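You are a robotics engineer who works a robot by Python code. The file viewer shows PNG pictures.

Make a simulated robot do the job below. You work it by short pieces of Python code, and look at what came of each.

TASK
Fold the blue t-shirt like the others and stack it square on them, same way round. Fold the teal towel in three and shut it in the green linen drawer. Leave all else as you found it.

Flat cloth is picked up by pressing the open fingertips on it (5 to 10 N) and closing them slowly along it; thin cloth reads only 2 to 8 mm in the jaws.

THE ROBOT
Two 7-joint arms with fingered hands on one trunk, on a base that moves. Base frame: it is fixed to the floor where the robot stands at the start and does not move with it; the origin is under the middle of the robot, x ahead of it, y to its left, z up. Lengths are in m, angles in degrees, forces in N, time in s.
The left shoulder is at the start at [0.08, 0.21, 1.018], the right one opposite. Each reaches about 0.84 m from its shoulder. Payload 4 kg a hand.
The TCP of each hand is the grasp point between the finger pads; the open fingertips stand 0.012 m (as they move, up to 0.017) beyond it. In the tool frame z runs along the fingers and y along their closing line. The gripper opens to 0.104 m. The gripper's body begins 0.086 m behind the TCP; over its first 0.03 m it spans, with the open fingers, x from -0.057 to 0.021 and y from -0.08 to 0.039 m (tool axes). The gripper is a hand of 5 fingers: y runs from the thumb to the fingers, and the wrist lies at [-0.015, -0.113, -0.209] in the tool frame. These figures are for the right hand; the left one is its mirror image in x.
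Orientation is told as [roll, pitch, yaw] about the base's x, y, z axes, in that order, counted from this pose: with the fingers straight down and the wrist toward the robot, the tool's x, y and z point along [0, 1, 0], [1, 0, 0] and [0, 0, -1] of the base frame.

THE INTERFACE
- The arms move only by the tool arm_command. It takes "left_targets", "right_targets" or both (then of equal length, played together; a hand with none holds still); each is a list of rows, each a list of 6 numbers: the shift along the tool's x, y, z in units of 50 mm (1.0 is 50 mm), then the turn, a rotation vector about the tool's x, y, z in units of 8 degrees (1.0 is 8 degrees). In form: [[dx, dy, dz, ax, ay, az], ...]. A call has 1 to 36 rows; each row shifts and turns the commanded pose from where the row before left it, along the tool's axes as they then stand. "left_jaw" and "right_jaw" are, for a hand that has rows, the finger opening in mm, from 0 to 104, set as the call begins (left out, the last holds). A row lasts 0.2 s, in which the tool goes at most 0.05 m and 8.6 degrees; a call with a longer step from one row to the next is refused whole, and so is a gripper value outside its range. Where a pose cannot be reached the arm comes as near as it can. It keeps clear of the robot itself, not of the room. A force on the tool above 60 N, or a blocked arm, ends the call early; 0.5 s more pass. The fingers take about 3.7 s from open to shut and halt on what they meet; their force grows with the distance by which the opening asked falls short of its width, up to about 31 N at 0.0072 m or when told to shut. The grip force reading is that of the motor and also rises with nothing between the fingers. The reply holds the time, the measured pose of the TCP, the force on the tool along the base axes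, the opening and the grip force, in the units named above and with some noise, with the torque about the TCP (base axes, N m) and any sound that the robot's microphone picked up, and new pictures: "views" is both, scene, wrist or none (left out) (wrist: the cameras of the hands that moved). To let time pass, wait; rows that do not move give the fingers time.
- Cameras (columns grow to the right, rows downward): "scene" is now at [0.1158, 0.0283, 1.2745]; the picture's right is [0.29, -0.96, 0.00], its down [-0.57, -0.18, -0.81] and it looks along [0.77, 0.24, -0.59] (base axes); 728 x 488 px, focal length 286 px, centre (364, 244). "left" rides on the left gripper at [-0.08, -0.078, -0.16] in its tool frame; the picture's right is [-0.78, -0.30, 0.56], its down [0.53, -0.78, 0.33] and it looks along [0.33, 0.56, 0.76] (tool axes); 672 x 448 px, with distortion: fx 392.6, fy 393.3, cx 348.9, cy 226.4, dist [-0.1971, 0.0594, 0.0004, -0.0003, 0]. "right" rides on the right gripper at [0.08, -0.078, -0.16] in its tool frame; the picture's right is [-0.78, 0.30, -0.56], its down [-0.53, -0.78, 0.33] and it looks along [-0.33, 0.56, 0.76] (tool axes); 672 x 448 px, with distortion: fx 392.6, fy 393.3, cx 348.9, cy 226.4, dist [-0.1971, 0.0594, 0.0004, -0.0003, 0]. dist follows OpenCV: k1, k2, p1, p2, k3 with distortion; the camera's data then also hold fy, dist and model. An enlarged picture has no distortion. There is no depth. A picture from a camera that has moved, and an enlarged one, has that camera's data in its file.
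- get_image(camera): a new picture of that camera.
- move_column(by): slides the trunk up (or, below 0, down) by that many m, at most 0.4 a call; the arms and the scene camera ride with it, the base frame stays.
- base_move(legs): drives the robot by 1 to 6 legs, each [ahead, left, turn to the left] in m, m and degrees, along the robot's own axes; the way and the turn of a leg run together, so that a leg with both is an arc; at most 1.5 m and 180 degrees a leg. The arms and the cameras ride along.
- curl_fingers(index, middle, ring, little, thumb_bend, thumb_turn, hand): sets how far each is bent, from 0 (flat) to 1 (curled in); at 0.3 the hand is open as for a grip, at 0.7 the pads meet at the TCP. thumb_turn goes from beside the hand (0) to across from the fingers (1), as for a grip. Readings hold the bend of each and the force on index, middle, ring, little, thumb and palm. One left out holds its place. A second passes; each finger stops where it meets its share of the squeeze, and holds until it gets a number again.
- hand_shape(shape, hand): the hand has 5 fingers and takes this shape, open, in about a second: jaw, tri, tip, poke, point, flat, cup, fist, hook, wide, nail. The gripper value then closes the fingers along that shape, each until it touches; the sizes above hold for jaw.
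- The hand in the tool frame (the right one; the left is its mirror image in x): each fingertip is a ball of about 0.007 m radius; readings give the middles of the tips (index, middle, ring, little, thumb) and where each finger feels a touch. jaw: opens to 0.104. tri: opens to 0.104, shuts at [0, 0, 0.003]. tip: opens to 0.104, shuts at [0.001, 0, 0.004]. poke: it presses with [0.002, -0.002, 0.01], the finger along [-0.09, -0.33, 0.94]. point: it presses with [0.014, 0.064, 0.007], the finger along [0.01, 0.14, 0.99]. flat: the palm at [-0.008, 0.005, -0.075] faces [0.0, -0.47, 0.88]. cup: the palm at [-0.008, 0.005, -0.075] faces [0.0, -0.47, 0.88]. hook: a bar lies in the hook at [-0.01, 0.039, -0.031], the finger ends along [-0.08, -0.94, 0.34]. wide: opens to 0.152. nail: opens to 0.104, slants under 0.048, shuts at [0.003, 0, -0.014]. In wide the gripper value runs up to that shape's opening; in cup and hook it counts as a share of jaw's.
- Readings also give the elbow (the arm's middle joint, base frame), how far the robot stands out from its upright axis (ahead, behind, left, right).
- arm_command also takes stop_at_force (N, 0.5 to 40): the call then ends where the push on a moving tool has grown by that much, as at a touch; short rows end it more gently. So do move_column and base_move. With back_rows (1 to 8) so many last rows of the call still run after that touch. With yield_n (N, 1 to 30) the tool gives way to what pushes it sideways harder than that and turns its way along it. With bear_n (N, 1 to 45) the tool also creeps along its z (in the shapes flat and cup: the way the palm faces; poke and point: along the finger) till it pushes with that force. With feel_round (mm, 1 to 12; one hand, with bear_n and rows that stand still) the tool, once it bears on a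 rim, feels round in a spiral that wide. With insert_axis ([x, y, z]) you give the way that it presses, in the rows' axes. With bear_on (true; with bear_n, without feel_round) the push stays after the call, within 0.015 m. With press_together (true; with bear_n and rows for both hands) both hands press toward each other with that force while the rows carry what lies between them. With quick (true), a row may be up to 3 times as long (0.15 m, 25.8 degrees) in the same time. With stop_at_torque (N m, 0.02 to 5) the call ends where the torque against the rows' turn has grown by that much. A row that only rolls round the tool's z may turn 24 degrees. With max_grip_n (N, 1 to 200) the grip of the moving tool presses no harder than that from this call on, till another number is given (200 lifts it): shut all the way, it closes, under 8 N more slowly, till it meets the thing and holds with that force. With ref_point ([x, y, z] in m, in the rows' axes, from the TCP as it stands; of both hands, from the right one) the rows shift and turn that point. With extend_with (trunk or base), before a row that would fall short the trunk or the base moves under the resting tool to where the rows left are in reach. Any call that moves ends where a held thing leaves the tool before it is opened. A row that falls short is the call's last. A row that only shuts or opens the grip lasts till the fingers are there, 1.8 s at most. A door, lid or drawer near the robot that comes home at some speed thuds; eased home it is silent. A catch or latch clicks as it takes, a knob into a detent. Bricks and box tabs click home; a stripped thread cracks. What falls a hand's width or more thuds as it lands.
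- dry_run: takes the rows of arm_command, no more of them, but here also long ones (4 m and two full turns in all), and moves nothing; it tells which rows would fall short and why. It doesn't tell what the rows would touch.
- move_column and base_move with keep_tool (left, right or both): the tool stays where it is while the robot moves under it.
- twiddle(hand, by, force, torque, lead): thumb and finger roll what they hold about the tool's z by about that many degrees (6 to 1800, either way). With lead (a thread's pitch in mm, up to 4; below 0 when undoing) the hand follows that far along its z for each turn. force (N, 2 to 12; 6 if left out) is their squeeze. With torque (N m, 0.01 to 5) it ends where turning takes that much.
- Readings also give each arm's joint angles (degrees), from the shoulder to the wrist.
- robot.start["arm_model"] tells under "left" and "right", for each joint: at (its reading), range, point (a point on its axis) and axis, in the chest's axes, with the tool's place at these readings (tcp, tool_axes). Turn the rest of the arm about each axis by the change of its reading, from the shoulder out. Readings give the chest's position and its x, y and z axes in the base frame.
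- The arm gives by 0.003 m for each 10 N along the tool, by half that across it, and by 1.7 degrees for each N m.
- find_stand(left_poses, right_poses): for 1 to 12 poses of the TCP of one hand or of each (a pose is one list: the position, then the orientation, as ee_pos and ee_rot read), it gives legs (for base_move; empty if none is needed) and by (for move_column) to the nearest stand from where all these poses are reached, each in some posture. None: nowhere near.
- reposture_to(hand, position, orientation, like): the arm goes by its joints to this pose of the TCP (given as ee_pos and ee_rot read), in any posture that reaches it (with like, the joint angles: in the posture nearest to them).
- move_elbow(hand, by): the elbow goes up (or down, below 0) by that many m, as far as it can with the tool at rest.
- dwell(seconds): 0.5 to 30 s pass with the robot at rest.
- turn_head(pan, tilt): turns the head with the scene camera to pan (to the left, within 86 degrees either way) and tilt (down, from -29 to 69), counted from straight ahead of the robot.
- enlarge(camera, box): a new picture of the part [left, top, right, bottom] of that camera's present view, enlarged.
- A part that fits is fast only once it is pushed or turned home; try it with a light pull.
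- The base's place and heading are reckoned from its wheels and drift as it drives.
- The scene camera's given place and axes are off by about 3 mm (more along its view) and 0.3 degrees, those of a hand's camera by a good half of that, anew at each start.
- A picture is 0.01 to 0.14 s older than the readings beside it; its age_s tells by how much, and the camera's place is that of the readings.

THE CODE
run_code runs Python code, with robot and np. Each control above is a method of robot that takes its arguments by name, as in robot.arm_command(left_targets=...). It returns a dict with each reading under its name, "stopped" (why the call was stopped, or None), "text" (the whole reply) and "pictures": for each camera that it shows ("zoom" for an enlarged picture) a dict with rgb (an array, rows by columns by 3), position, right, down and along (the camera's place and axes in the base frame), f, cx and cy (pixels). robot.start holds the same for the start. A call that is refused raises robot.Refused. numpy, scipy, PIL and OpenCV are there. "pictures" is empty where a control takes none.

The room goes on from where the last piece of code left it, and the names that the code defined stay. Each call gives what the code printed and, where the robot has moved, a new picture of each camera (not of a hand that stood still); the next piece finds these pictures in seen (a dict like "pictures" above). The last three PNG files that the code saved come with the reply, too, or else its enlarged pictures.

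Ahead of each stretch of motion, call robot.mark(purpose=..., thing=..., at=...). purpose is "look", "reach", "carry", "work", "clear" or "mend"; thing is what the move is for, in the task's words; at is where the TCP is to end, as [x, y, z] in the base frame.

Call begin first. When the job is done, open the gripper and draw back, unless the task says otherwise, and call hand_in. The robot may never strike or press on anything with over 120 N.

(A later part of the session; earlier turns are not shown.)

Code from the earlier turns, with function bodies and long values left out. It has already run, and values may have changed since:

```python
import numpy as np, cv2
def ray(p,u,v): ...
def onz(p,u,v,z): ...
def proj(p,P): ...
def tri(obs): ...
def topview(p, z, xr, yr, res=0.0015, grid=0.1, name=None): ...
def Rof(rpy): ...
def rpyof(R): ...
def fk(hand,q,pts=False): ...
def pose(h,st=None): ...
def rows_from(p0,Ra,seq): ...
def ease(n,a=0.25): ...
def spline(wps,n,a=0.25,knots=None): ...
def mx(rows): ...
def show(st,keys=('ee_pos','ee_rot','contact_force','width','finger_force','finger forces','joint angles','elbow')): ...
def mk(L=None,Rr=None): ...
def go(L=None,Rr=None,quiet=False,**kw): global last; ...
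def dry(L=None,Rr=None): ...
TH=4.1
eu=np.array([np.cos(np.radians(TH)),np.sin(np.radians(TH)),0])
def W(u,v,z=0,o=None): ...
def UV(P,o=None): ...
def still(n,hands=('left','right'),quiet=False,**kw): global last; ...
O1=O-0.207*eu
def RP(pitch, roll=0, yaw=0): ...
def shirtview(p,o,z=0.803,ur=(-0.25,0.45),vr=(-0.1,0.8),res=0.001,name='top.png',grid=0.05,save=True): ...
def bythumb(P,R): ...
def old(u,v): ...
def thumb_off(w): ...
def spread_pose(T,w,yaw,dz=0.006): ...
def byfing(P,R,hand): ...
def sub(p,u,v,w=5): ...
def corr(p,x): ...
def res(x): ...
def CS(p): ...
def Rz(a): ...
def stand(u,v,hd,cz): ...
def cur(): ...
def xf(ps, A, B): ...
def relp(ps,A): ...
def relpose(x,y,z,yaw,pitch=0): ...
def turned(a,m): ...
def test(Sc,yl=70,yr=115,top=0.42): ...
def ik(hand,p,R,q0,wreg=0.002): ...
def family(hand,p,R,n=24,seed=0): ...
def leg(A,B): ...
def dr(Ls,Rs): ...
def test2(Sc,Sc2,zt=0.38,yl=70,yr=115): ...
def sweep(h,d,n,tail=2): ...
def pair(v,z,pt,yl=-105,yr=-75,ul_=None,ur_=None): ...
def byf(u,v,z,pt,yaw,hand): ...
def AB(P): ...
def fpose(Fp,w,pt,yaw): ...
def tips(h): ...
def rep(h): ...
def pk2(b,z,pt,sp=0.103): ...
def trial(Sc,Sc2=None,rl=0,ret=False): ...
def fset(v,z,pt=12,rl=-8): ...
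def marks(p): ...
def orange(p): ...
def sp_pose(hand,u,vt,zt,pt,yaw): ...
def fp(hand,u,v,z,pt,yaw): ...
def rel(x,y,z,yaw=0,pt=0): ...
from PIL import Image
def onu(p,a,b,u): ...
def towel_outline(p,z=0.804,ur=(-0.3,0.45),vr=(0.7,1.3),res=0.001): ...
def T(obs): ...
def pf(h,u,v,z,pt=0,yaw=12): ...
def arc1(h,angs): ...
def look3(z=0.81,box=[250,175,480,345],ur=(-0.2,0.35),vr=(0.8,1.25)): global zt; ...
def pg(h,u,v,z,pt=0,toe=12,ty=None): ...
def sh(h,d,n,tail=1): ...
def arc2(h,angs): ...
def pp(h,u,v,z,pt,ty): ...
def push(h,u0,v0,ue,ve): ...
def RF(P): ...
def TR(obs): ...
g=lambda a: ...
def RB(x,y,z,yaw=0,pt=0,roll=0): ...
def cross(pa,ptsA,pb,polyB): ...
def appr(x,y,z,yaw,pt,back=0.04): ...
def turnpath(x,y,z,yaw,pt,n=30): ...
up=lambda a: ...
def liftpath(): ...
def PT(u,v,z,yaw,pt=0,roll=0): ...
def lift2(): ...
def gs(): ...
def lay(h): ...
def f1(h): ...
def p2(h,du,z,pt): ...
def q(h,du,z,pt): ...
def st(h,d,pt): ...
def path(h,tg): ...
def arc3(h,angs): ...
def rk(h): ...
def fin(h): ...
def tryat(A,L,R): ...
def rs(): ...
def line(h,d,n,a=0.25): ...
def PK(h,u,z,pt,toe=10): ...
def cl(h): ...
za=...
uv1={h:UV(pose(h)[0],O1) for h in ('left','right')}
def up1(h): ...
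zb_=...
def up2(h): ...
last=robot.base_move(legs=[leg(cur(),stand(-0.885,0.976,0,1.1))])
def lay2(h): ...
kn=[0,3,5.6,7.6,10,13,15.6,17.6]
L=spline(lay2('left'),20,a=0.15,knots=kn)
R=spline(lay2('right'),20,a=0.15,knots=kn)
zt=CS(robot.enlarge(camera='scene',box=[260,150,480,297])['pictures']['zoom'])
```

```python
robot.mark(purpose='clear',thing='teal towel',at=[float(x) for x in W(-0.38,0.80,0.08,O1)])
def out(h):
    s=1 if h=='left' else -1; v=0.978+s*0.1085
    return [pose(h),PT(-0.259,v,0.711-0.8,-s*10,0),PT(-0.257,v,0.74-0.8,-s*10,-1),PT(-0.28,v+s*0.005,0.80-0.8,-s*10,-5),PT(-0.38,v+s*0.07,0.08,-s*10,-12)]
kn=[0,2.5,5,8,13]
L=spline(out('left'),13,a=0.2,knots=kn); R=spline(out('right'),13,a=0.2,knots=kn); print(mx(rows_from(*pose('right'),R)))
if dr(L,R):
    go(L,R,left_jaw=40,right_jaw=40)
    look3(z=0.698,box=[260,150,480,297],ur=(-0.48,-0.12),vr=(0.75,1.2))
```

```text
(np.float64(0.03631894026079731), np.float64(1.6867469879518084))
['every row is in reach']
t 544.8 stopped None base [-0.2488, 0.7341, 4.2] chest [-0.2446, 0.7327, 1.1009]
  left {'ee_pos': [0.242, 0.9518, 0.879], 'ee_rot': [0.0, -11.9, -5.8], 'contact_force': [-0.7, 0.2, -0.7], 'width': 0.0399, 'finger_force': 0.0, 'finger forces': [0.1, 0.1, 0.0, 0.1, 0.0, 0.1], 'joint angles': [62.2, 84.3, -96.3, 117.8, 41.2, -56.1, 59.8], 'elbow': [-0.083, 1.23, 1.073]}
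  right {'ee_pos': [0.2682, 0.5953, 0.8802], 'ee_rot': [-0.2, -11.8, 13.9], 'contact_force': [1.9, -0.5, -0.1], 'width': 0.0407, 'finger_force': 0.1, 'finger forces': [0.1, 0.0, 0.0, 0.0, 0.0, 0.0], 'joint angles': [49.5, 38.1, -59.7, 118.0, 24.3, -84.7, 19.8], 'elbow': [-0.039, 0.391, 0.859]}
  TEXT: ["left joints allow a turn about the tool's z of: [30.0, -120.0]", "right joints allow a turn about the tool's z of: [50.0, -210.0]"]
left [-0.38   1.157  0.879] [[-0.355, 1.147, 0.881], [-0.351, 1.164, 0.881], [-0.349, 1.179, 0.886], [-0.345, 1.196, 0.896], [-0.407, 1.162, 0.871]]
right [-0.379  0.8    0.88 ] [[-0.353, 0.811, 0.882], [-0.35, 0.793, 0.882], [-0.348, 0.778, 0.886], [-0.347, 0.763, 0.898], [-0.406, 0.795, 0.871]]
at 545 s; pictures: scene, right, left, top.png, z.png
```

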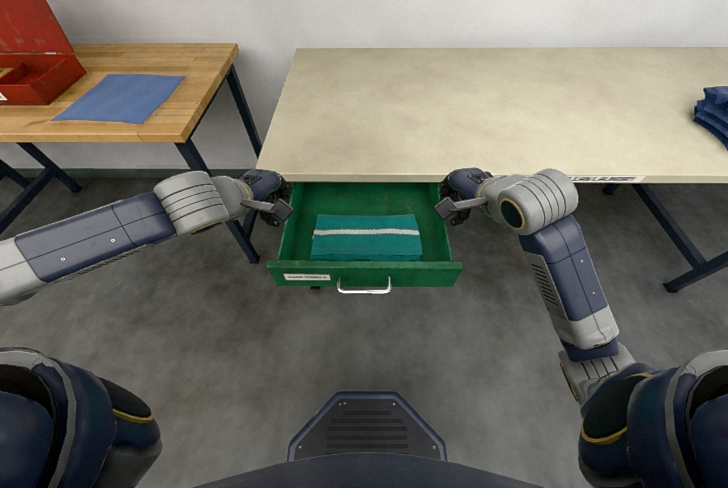

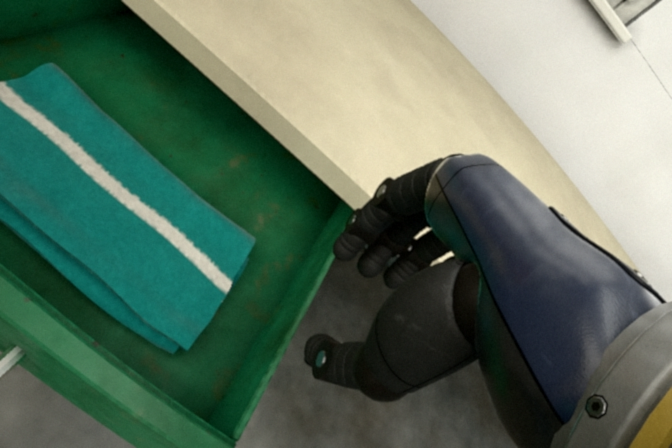

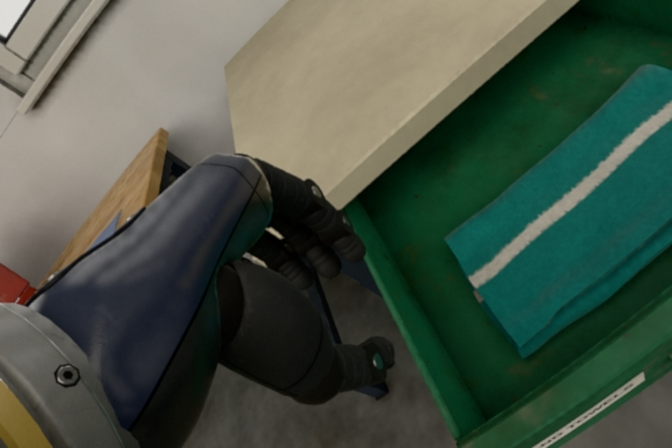

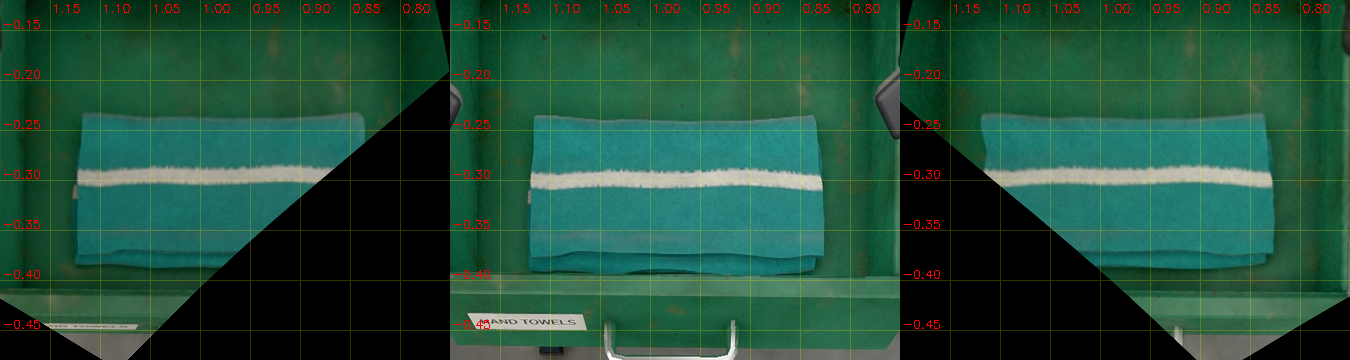

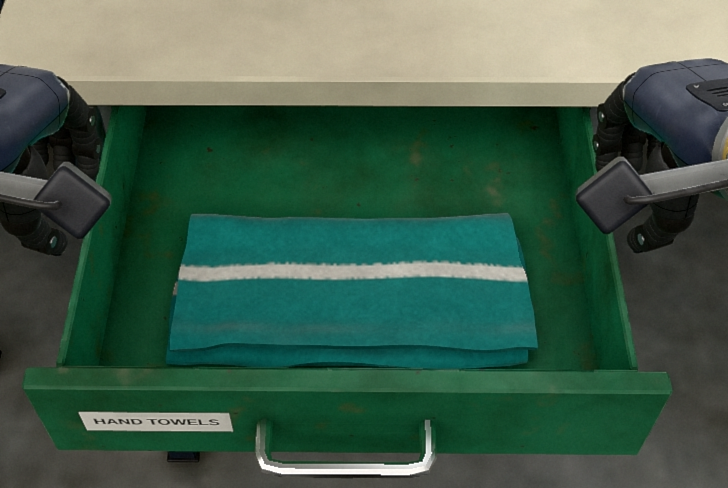

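```python
fr=onu(zt,400,392,-0.449); print('front top edge',fr, 'inner',UV(onz(zt,400,369,0.757),O1),'outer',UV(onz(zt,400,392,0.757),O1))
robot.mark(purpose='reach',thing='green linen drawer',at=[float(x) for x in W(-0.472,0.862,-0.09,O1)])
R=spline([pose('right'),PT(-0.465,0.825,0.035,7,-30),PT(-0.50,0.852,-0.045,3,-47),PT(-0.49,0.862,-0.083,0,-55),PT(-0.472,0.862,-0.09,0,-55)],14,knots=[0,4.5,8.5,11.5,13.5])
L=spline([pose('left'),PT(-0.52,1.20,0.08,-10,-12)],14)
Rp=spline([R[-1],PT(-0.203,0.862,-0.09,0,-55)],20,a=0.3)
print(mx(rows_from(*pose('right'),R)))
if dr(L+[L[-1]]*21,R+Rp+[PT(-0.172,0.862,-0.09,0,-55)]):
    go(L,R,right_jaw=0,max_grip_n=12,quiet=True); rs()
    if last['stopped'] is None:
        robot.mark(purpose='work',thing='green linen drawer',at=[float(x) for x in W(-0.18,0.862,-0.09,O1)])
        go(None,spline([pose('right'),PT(-0.203,0.862,-0.09,0,-55)],20,a=0.3),quiet=True); rs()
zd=CS(robot.enlarge(camera='scene',box=[260,140,480,287])['pictures']['zoom']); up(zd['rgb']).save('s.png')
```

```text
front top edge [-0.449  0.94   0.755] inner [-0.4312  0.9399] outer [-0.45    0.9405]
(np.float64(0.03161006556396372), np.float64(5.345168296279887))
['every row is in reach']
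  TEXT: ["left joints allow a turn about the tool's z of: [20.0, 0.0]", "right joints allow a turn about the tool's z of: [30.0, -100.0]"]
549.6 None [-0.4718  0.8619  0.71  ] [2.0, 1.0, -2.8] 0.0 3.1 [0.1, 0.0, 0.1, 0.1, 0.1, 0.0]
  TEXT: ["right joints allow a turn about the tool's z of: [290.0, -320.0]"]
554.0 None [-0.2035  0.8618  0.7093] [-1.4, -1.5, -0.6] 0.0 2.2 [0.1, 3.6, 0.0, 0.0, 0.0, 0.0]
at 554 s; pictures: scene, right, left, s.png
```

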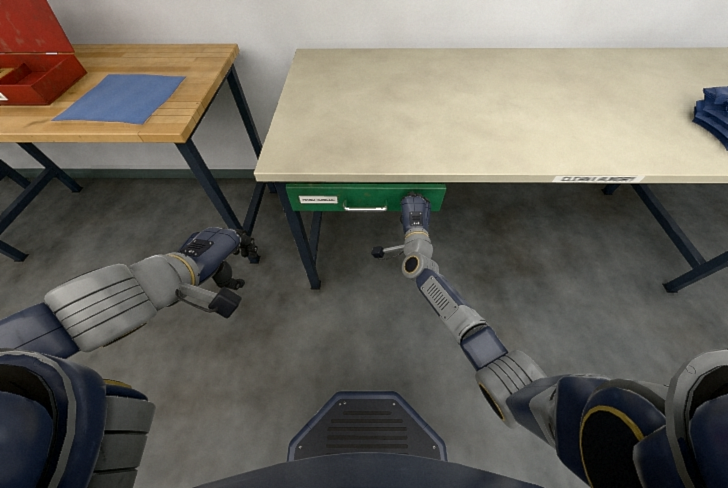

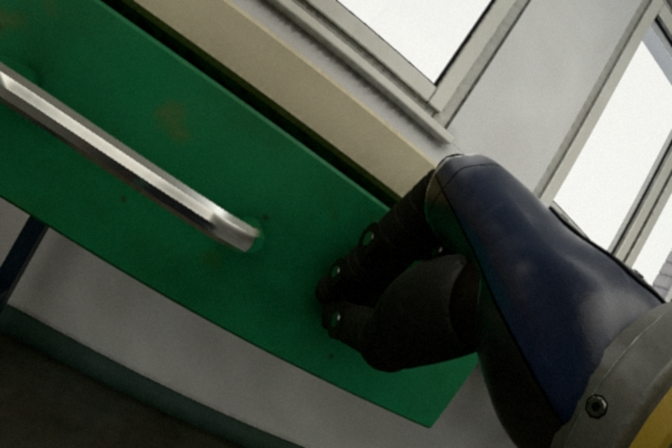

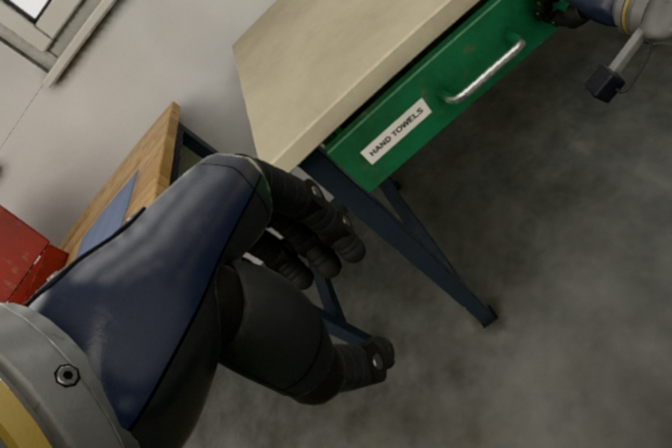

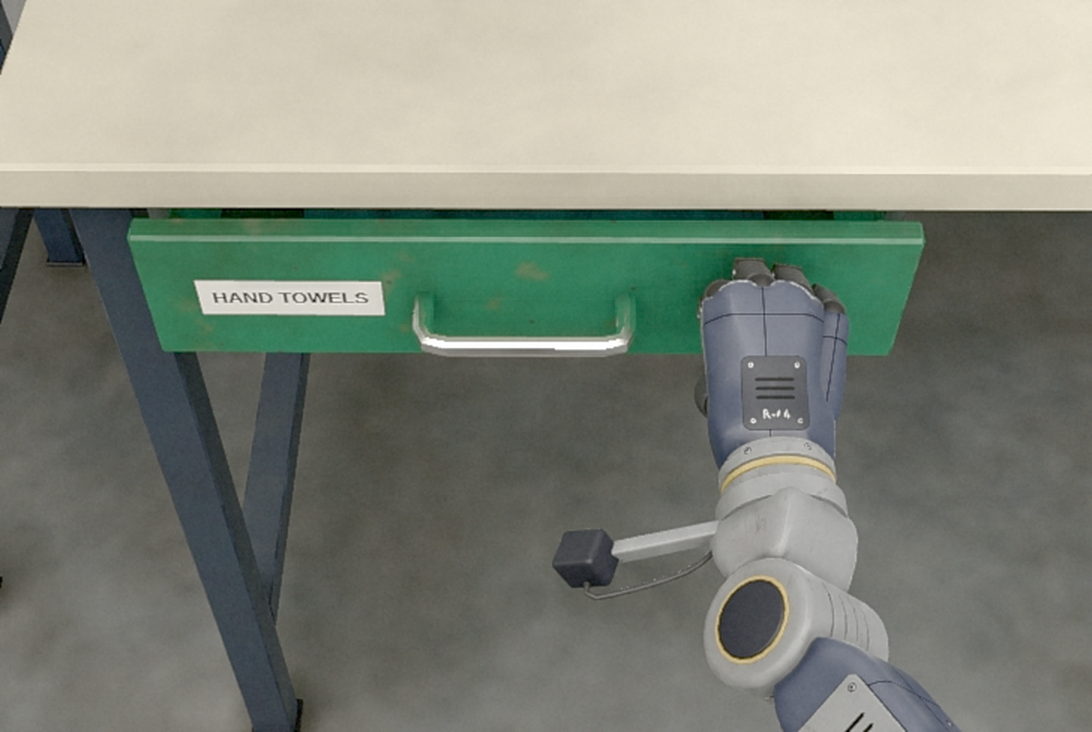

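```python
pr,Rr0=pose('right')
go(None,[(pr+eu*0.0025*(i+1),Rr0) for i in range(14)],stop_at_force=10,quiet=True); rs(); print([l for l in last['text'].split('\n') if 'sound' in l or 'stopped' in l])
zd=CS(robot.enlarge(camera='scene',box=[260,140,480,287])['pictures']['zoom']); up(zd['rgb']).save('s.png')
```

```text
TEXT: ["right joints allow a turn about the tool's z of: [290.0, -320.0]", 'heard: click', "stopped in row 12 (right hand): the force on the tool changed by as much as was asked; the commanded pose now lies on the row's line, as far along as the tool got"]
556.8 stopped in row 12 (right hand): the force on the tool changed by as much as was asked; the commanded pose now lies on the row's line, as far along as the tool got [-0.1818  0.8624  0.7092] [-2.4, -1.3, -0.3] 0.0 3.0 [3.9, 3.4, 0.0, 0.1, 0.0, 0.0]
["stopped in row 12 (right hand): the force on the tool changed by as much as was asked; the commanded pose now lies on the row's line, as far along as the tool got"]
at 557 s; pictures: scene, right, s.png
```

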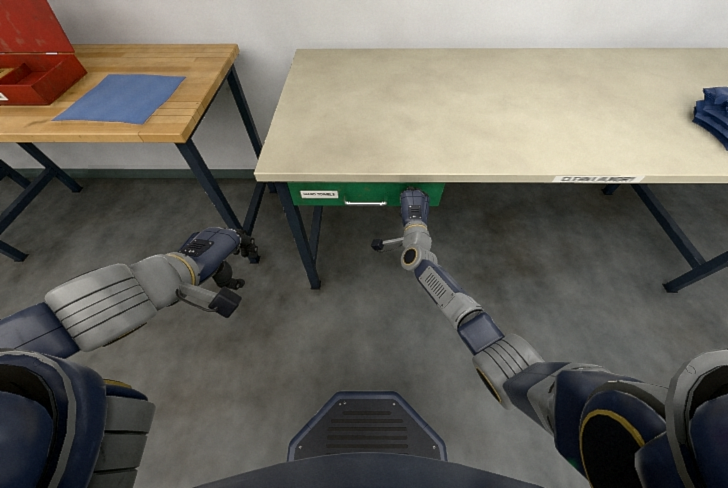

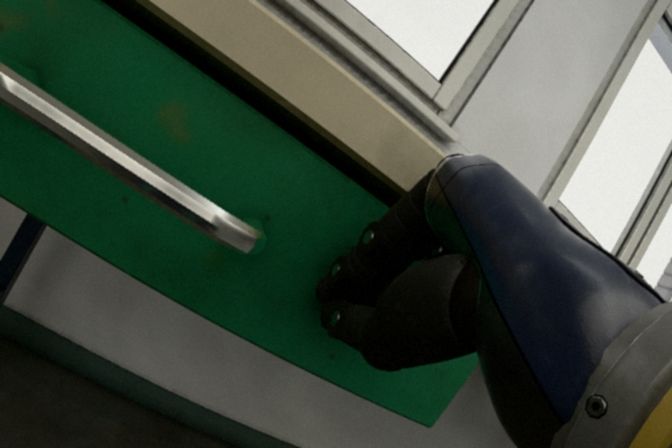

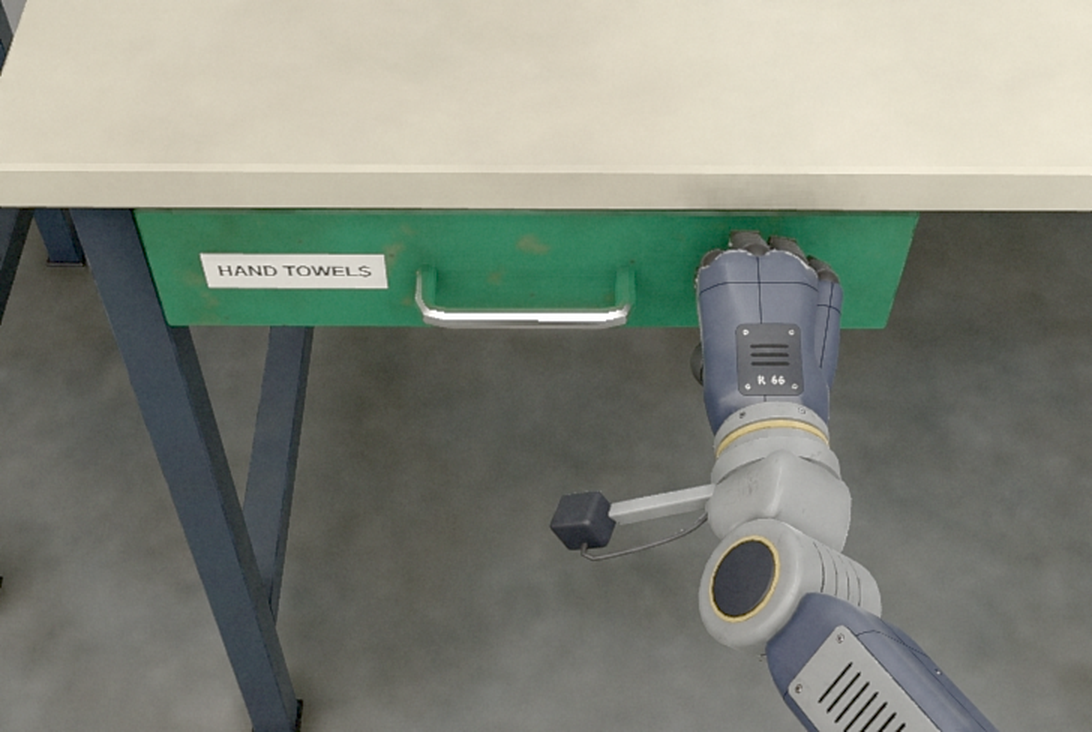

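```python
robot.mark(purpose='clear',thing='green linen drawer',at=[float(x) for x in W(-0.50,0.76,0.06,O1)])
pr,Rr0=pose('right')
go(None,spline([(pr,Rr0),PT(-0.27,0.85,-0.075,2,-50)],4),quiet=True)
R=spline([pose('right'),PT(-0.40,0.80,-0.01,7,-30),PT(-0.50,0.755,0.07,10,-12)],10)
L=[pose('left')]*10
if dr(L,R): go(L,R,left_jaw=104,right_jaw=104)
zd=CS(robot.enlarge(camera='scene',box=[275,150,455,270])['pictures']['zoom']); up(zd['rgb']).save('s.png')
zk=CS(robot.enlarge(camera='scene',box=[600,50,728,170])['pictures']['zoom']); Image.fromarray(g(zk['rgb'])).save('z.png')
```

```text
TEXT: ["right joints allow a turn about the tool's z of: [300.0, 0.0]"]
['every row is in reach']
t 562.6 stopped None base [-0.2488, 0.7341, 4.2] chest [-0.246, 0.7333, 1.1011]
  left {'ee_pos': [0.0988, 0.9829, 0.8801], 'ee_rot': [-0.2, -12.0, -5.8], 'contact_force': [-0.5, 0.6, -0.5], 'width': 0.0965, 'finger_force': 0.0, 'finger forces': [0.0, 0.0, 0.1, 0.0, 0.0, 0.0], 'joint angles': [94.8, 86.1, -104.9, 143.6, 36.6, -50.0, 56.3], 'elbow': [-0.25, 1.24, 1.086]}
  right {'ee_pos': [0.151, 0.5422, 0.8708], 'ee_rot': [0.2, -12.0, 14.1], 'contact_force': [1.3, -0.1, -2.0], 'width': 0.0939, 'finger_force': 0.1, 'finger forces': [0.1, 0.0, 0.0, 0.0, 0.0, 0.0], 'joint angles': [-59.8, 22.6, 86.4, 139.9, 9.6, -103.1, -38.6], 'elbow': [-0.12, 0.64, 0.824]}
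  TEXT: ["left joints allow a turn about the tool's z of: [20.0, 0.0]", "right joints allow a turn about the tool's z of: [250.0, -20.0]"]
at 563 s; pictures: scene, right, left, s.png, z.png
```

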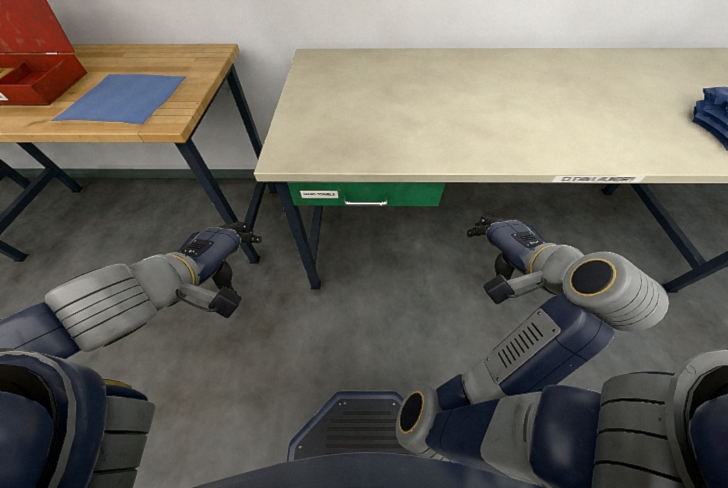

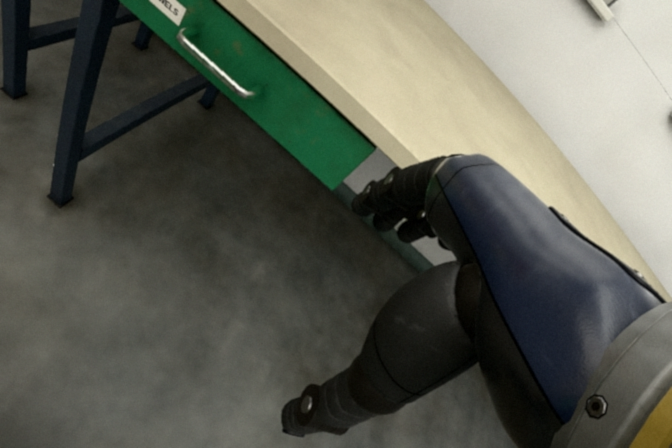

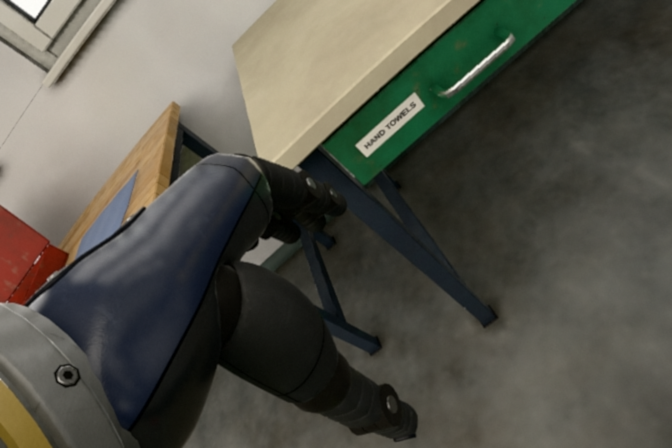

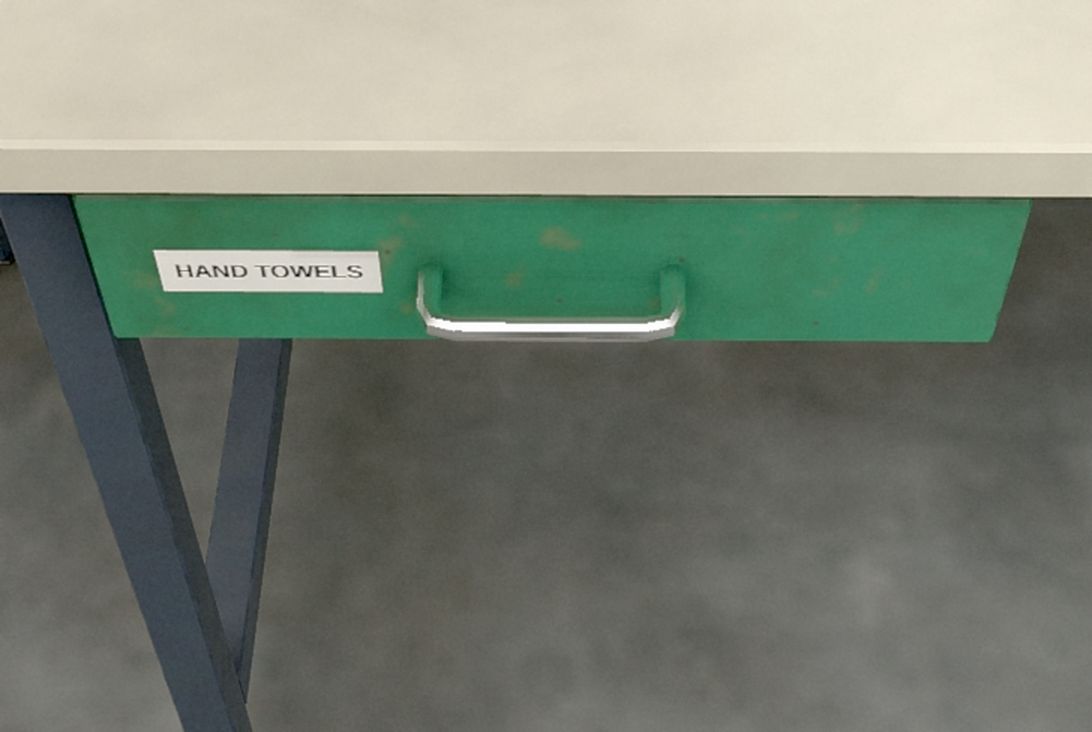

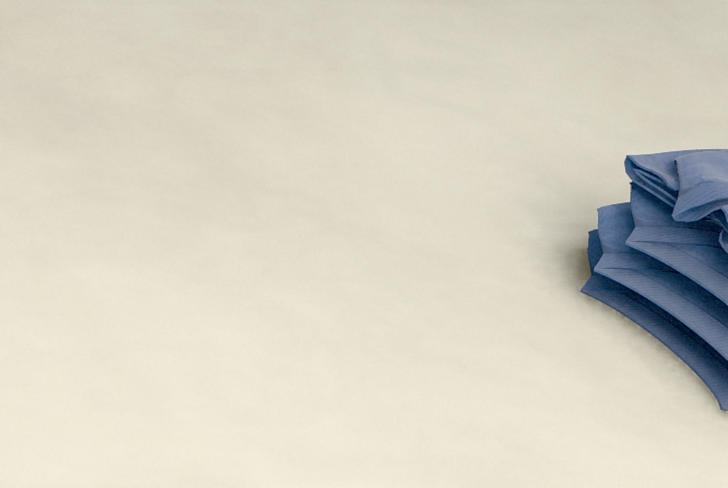

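```python
robot.mark(purpose='look',thing='blue t-shirt on the stack',at=[float(x) for x in pose('right')[0]])
last=robot.turn_head(pan=-50,tilt=25)
sc=CS(last['pictures']['scene']); c_=proj(sc,np.array([W(0.0,-0.24,0.04,O1)]))[0]; print(c_)
zk=CS(robot.enlarge(camera='scene',box=[int(c_[0]-65),int(c_[1]-43),int(c_[0]+65),int(c_[1]+43)])['pictures']['zoom']); up(zk['rgb']).save('z.png')
```

```text
[390.9052 223.5925]
at 566 s; pictures: scene, z.png
```

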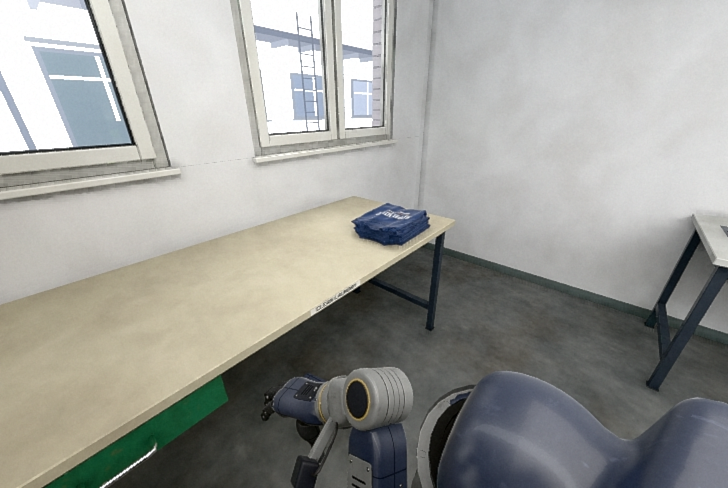

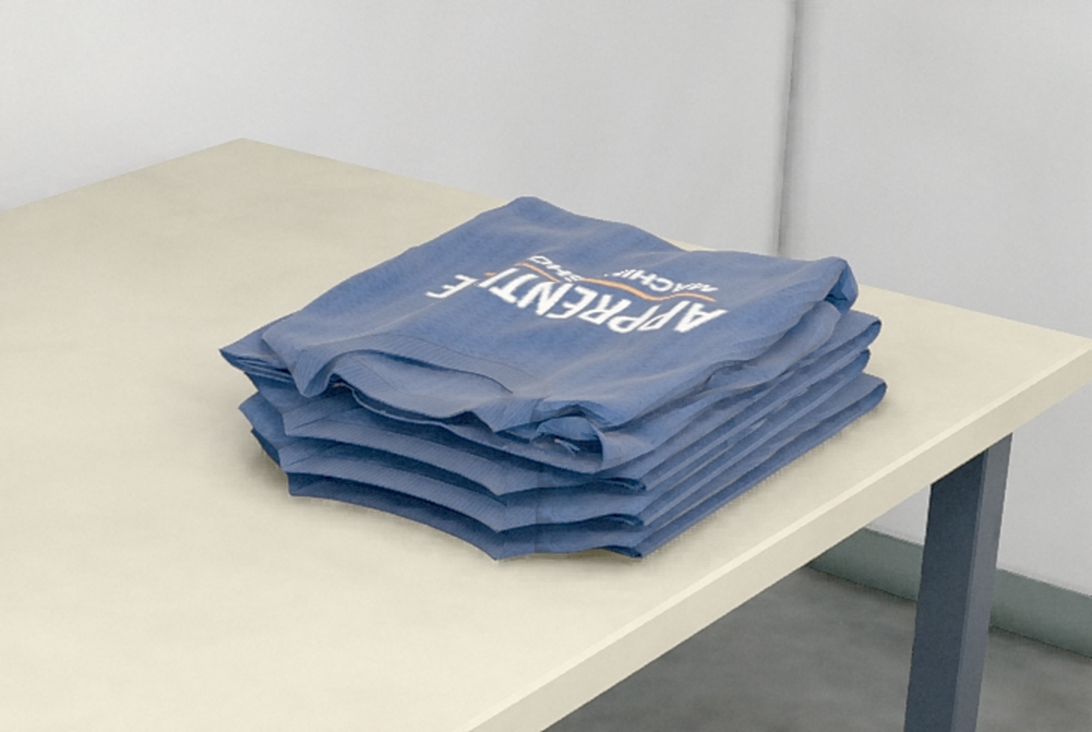

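Request:
hand_in()

```text
Handed in.
```

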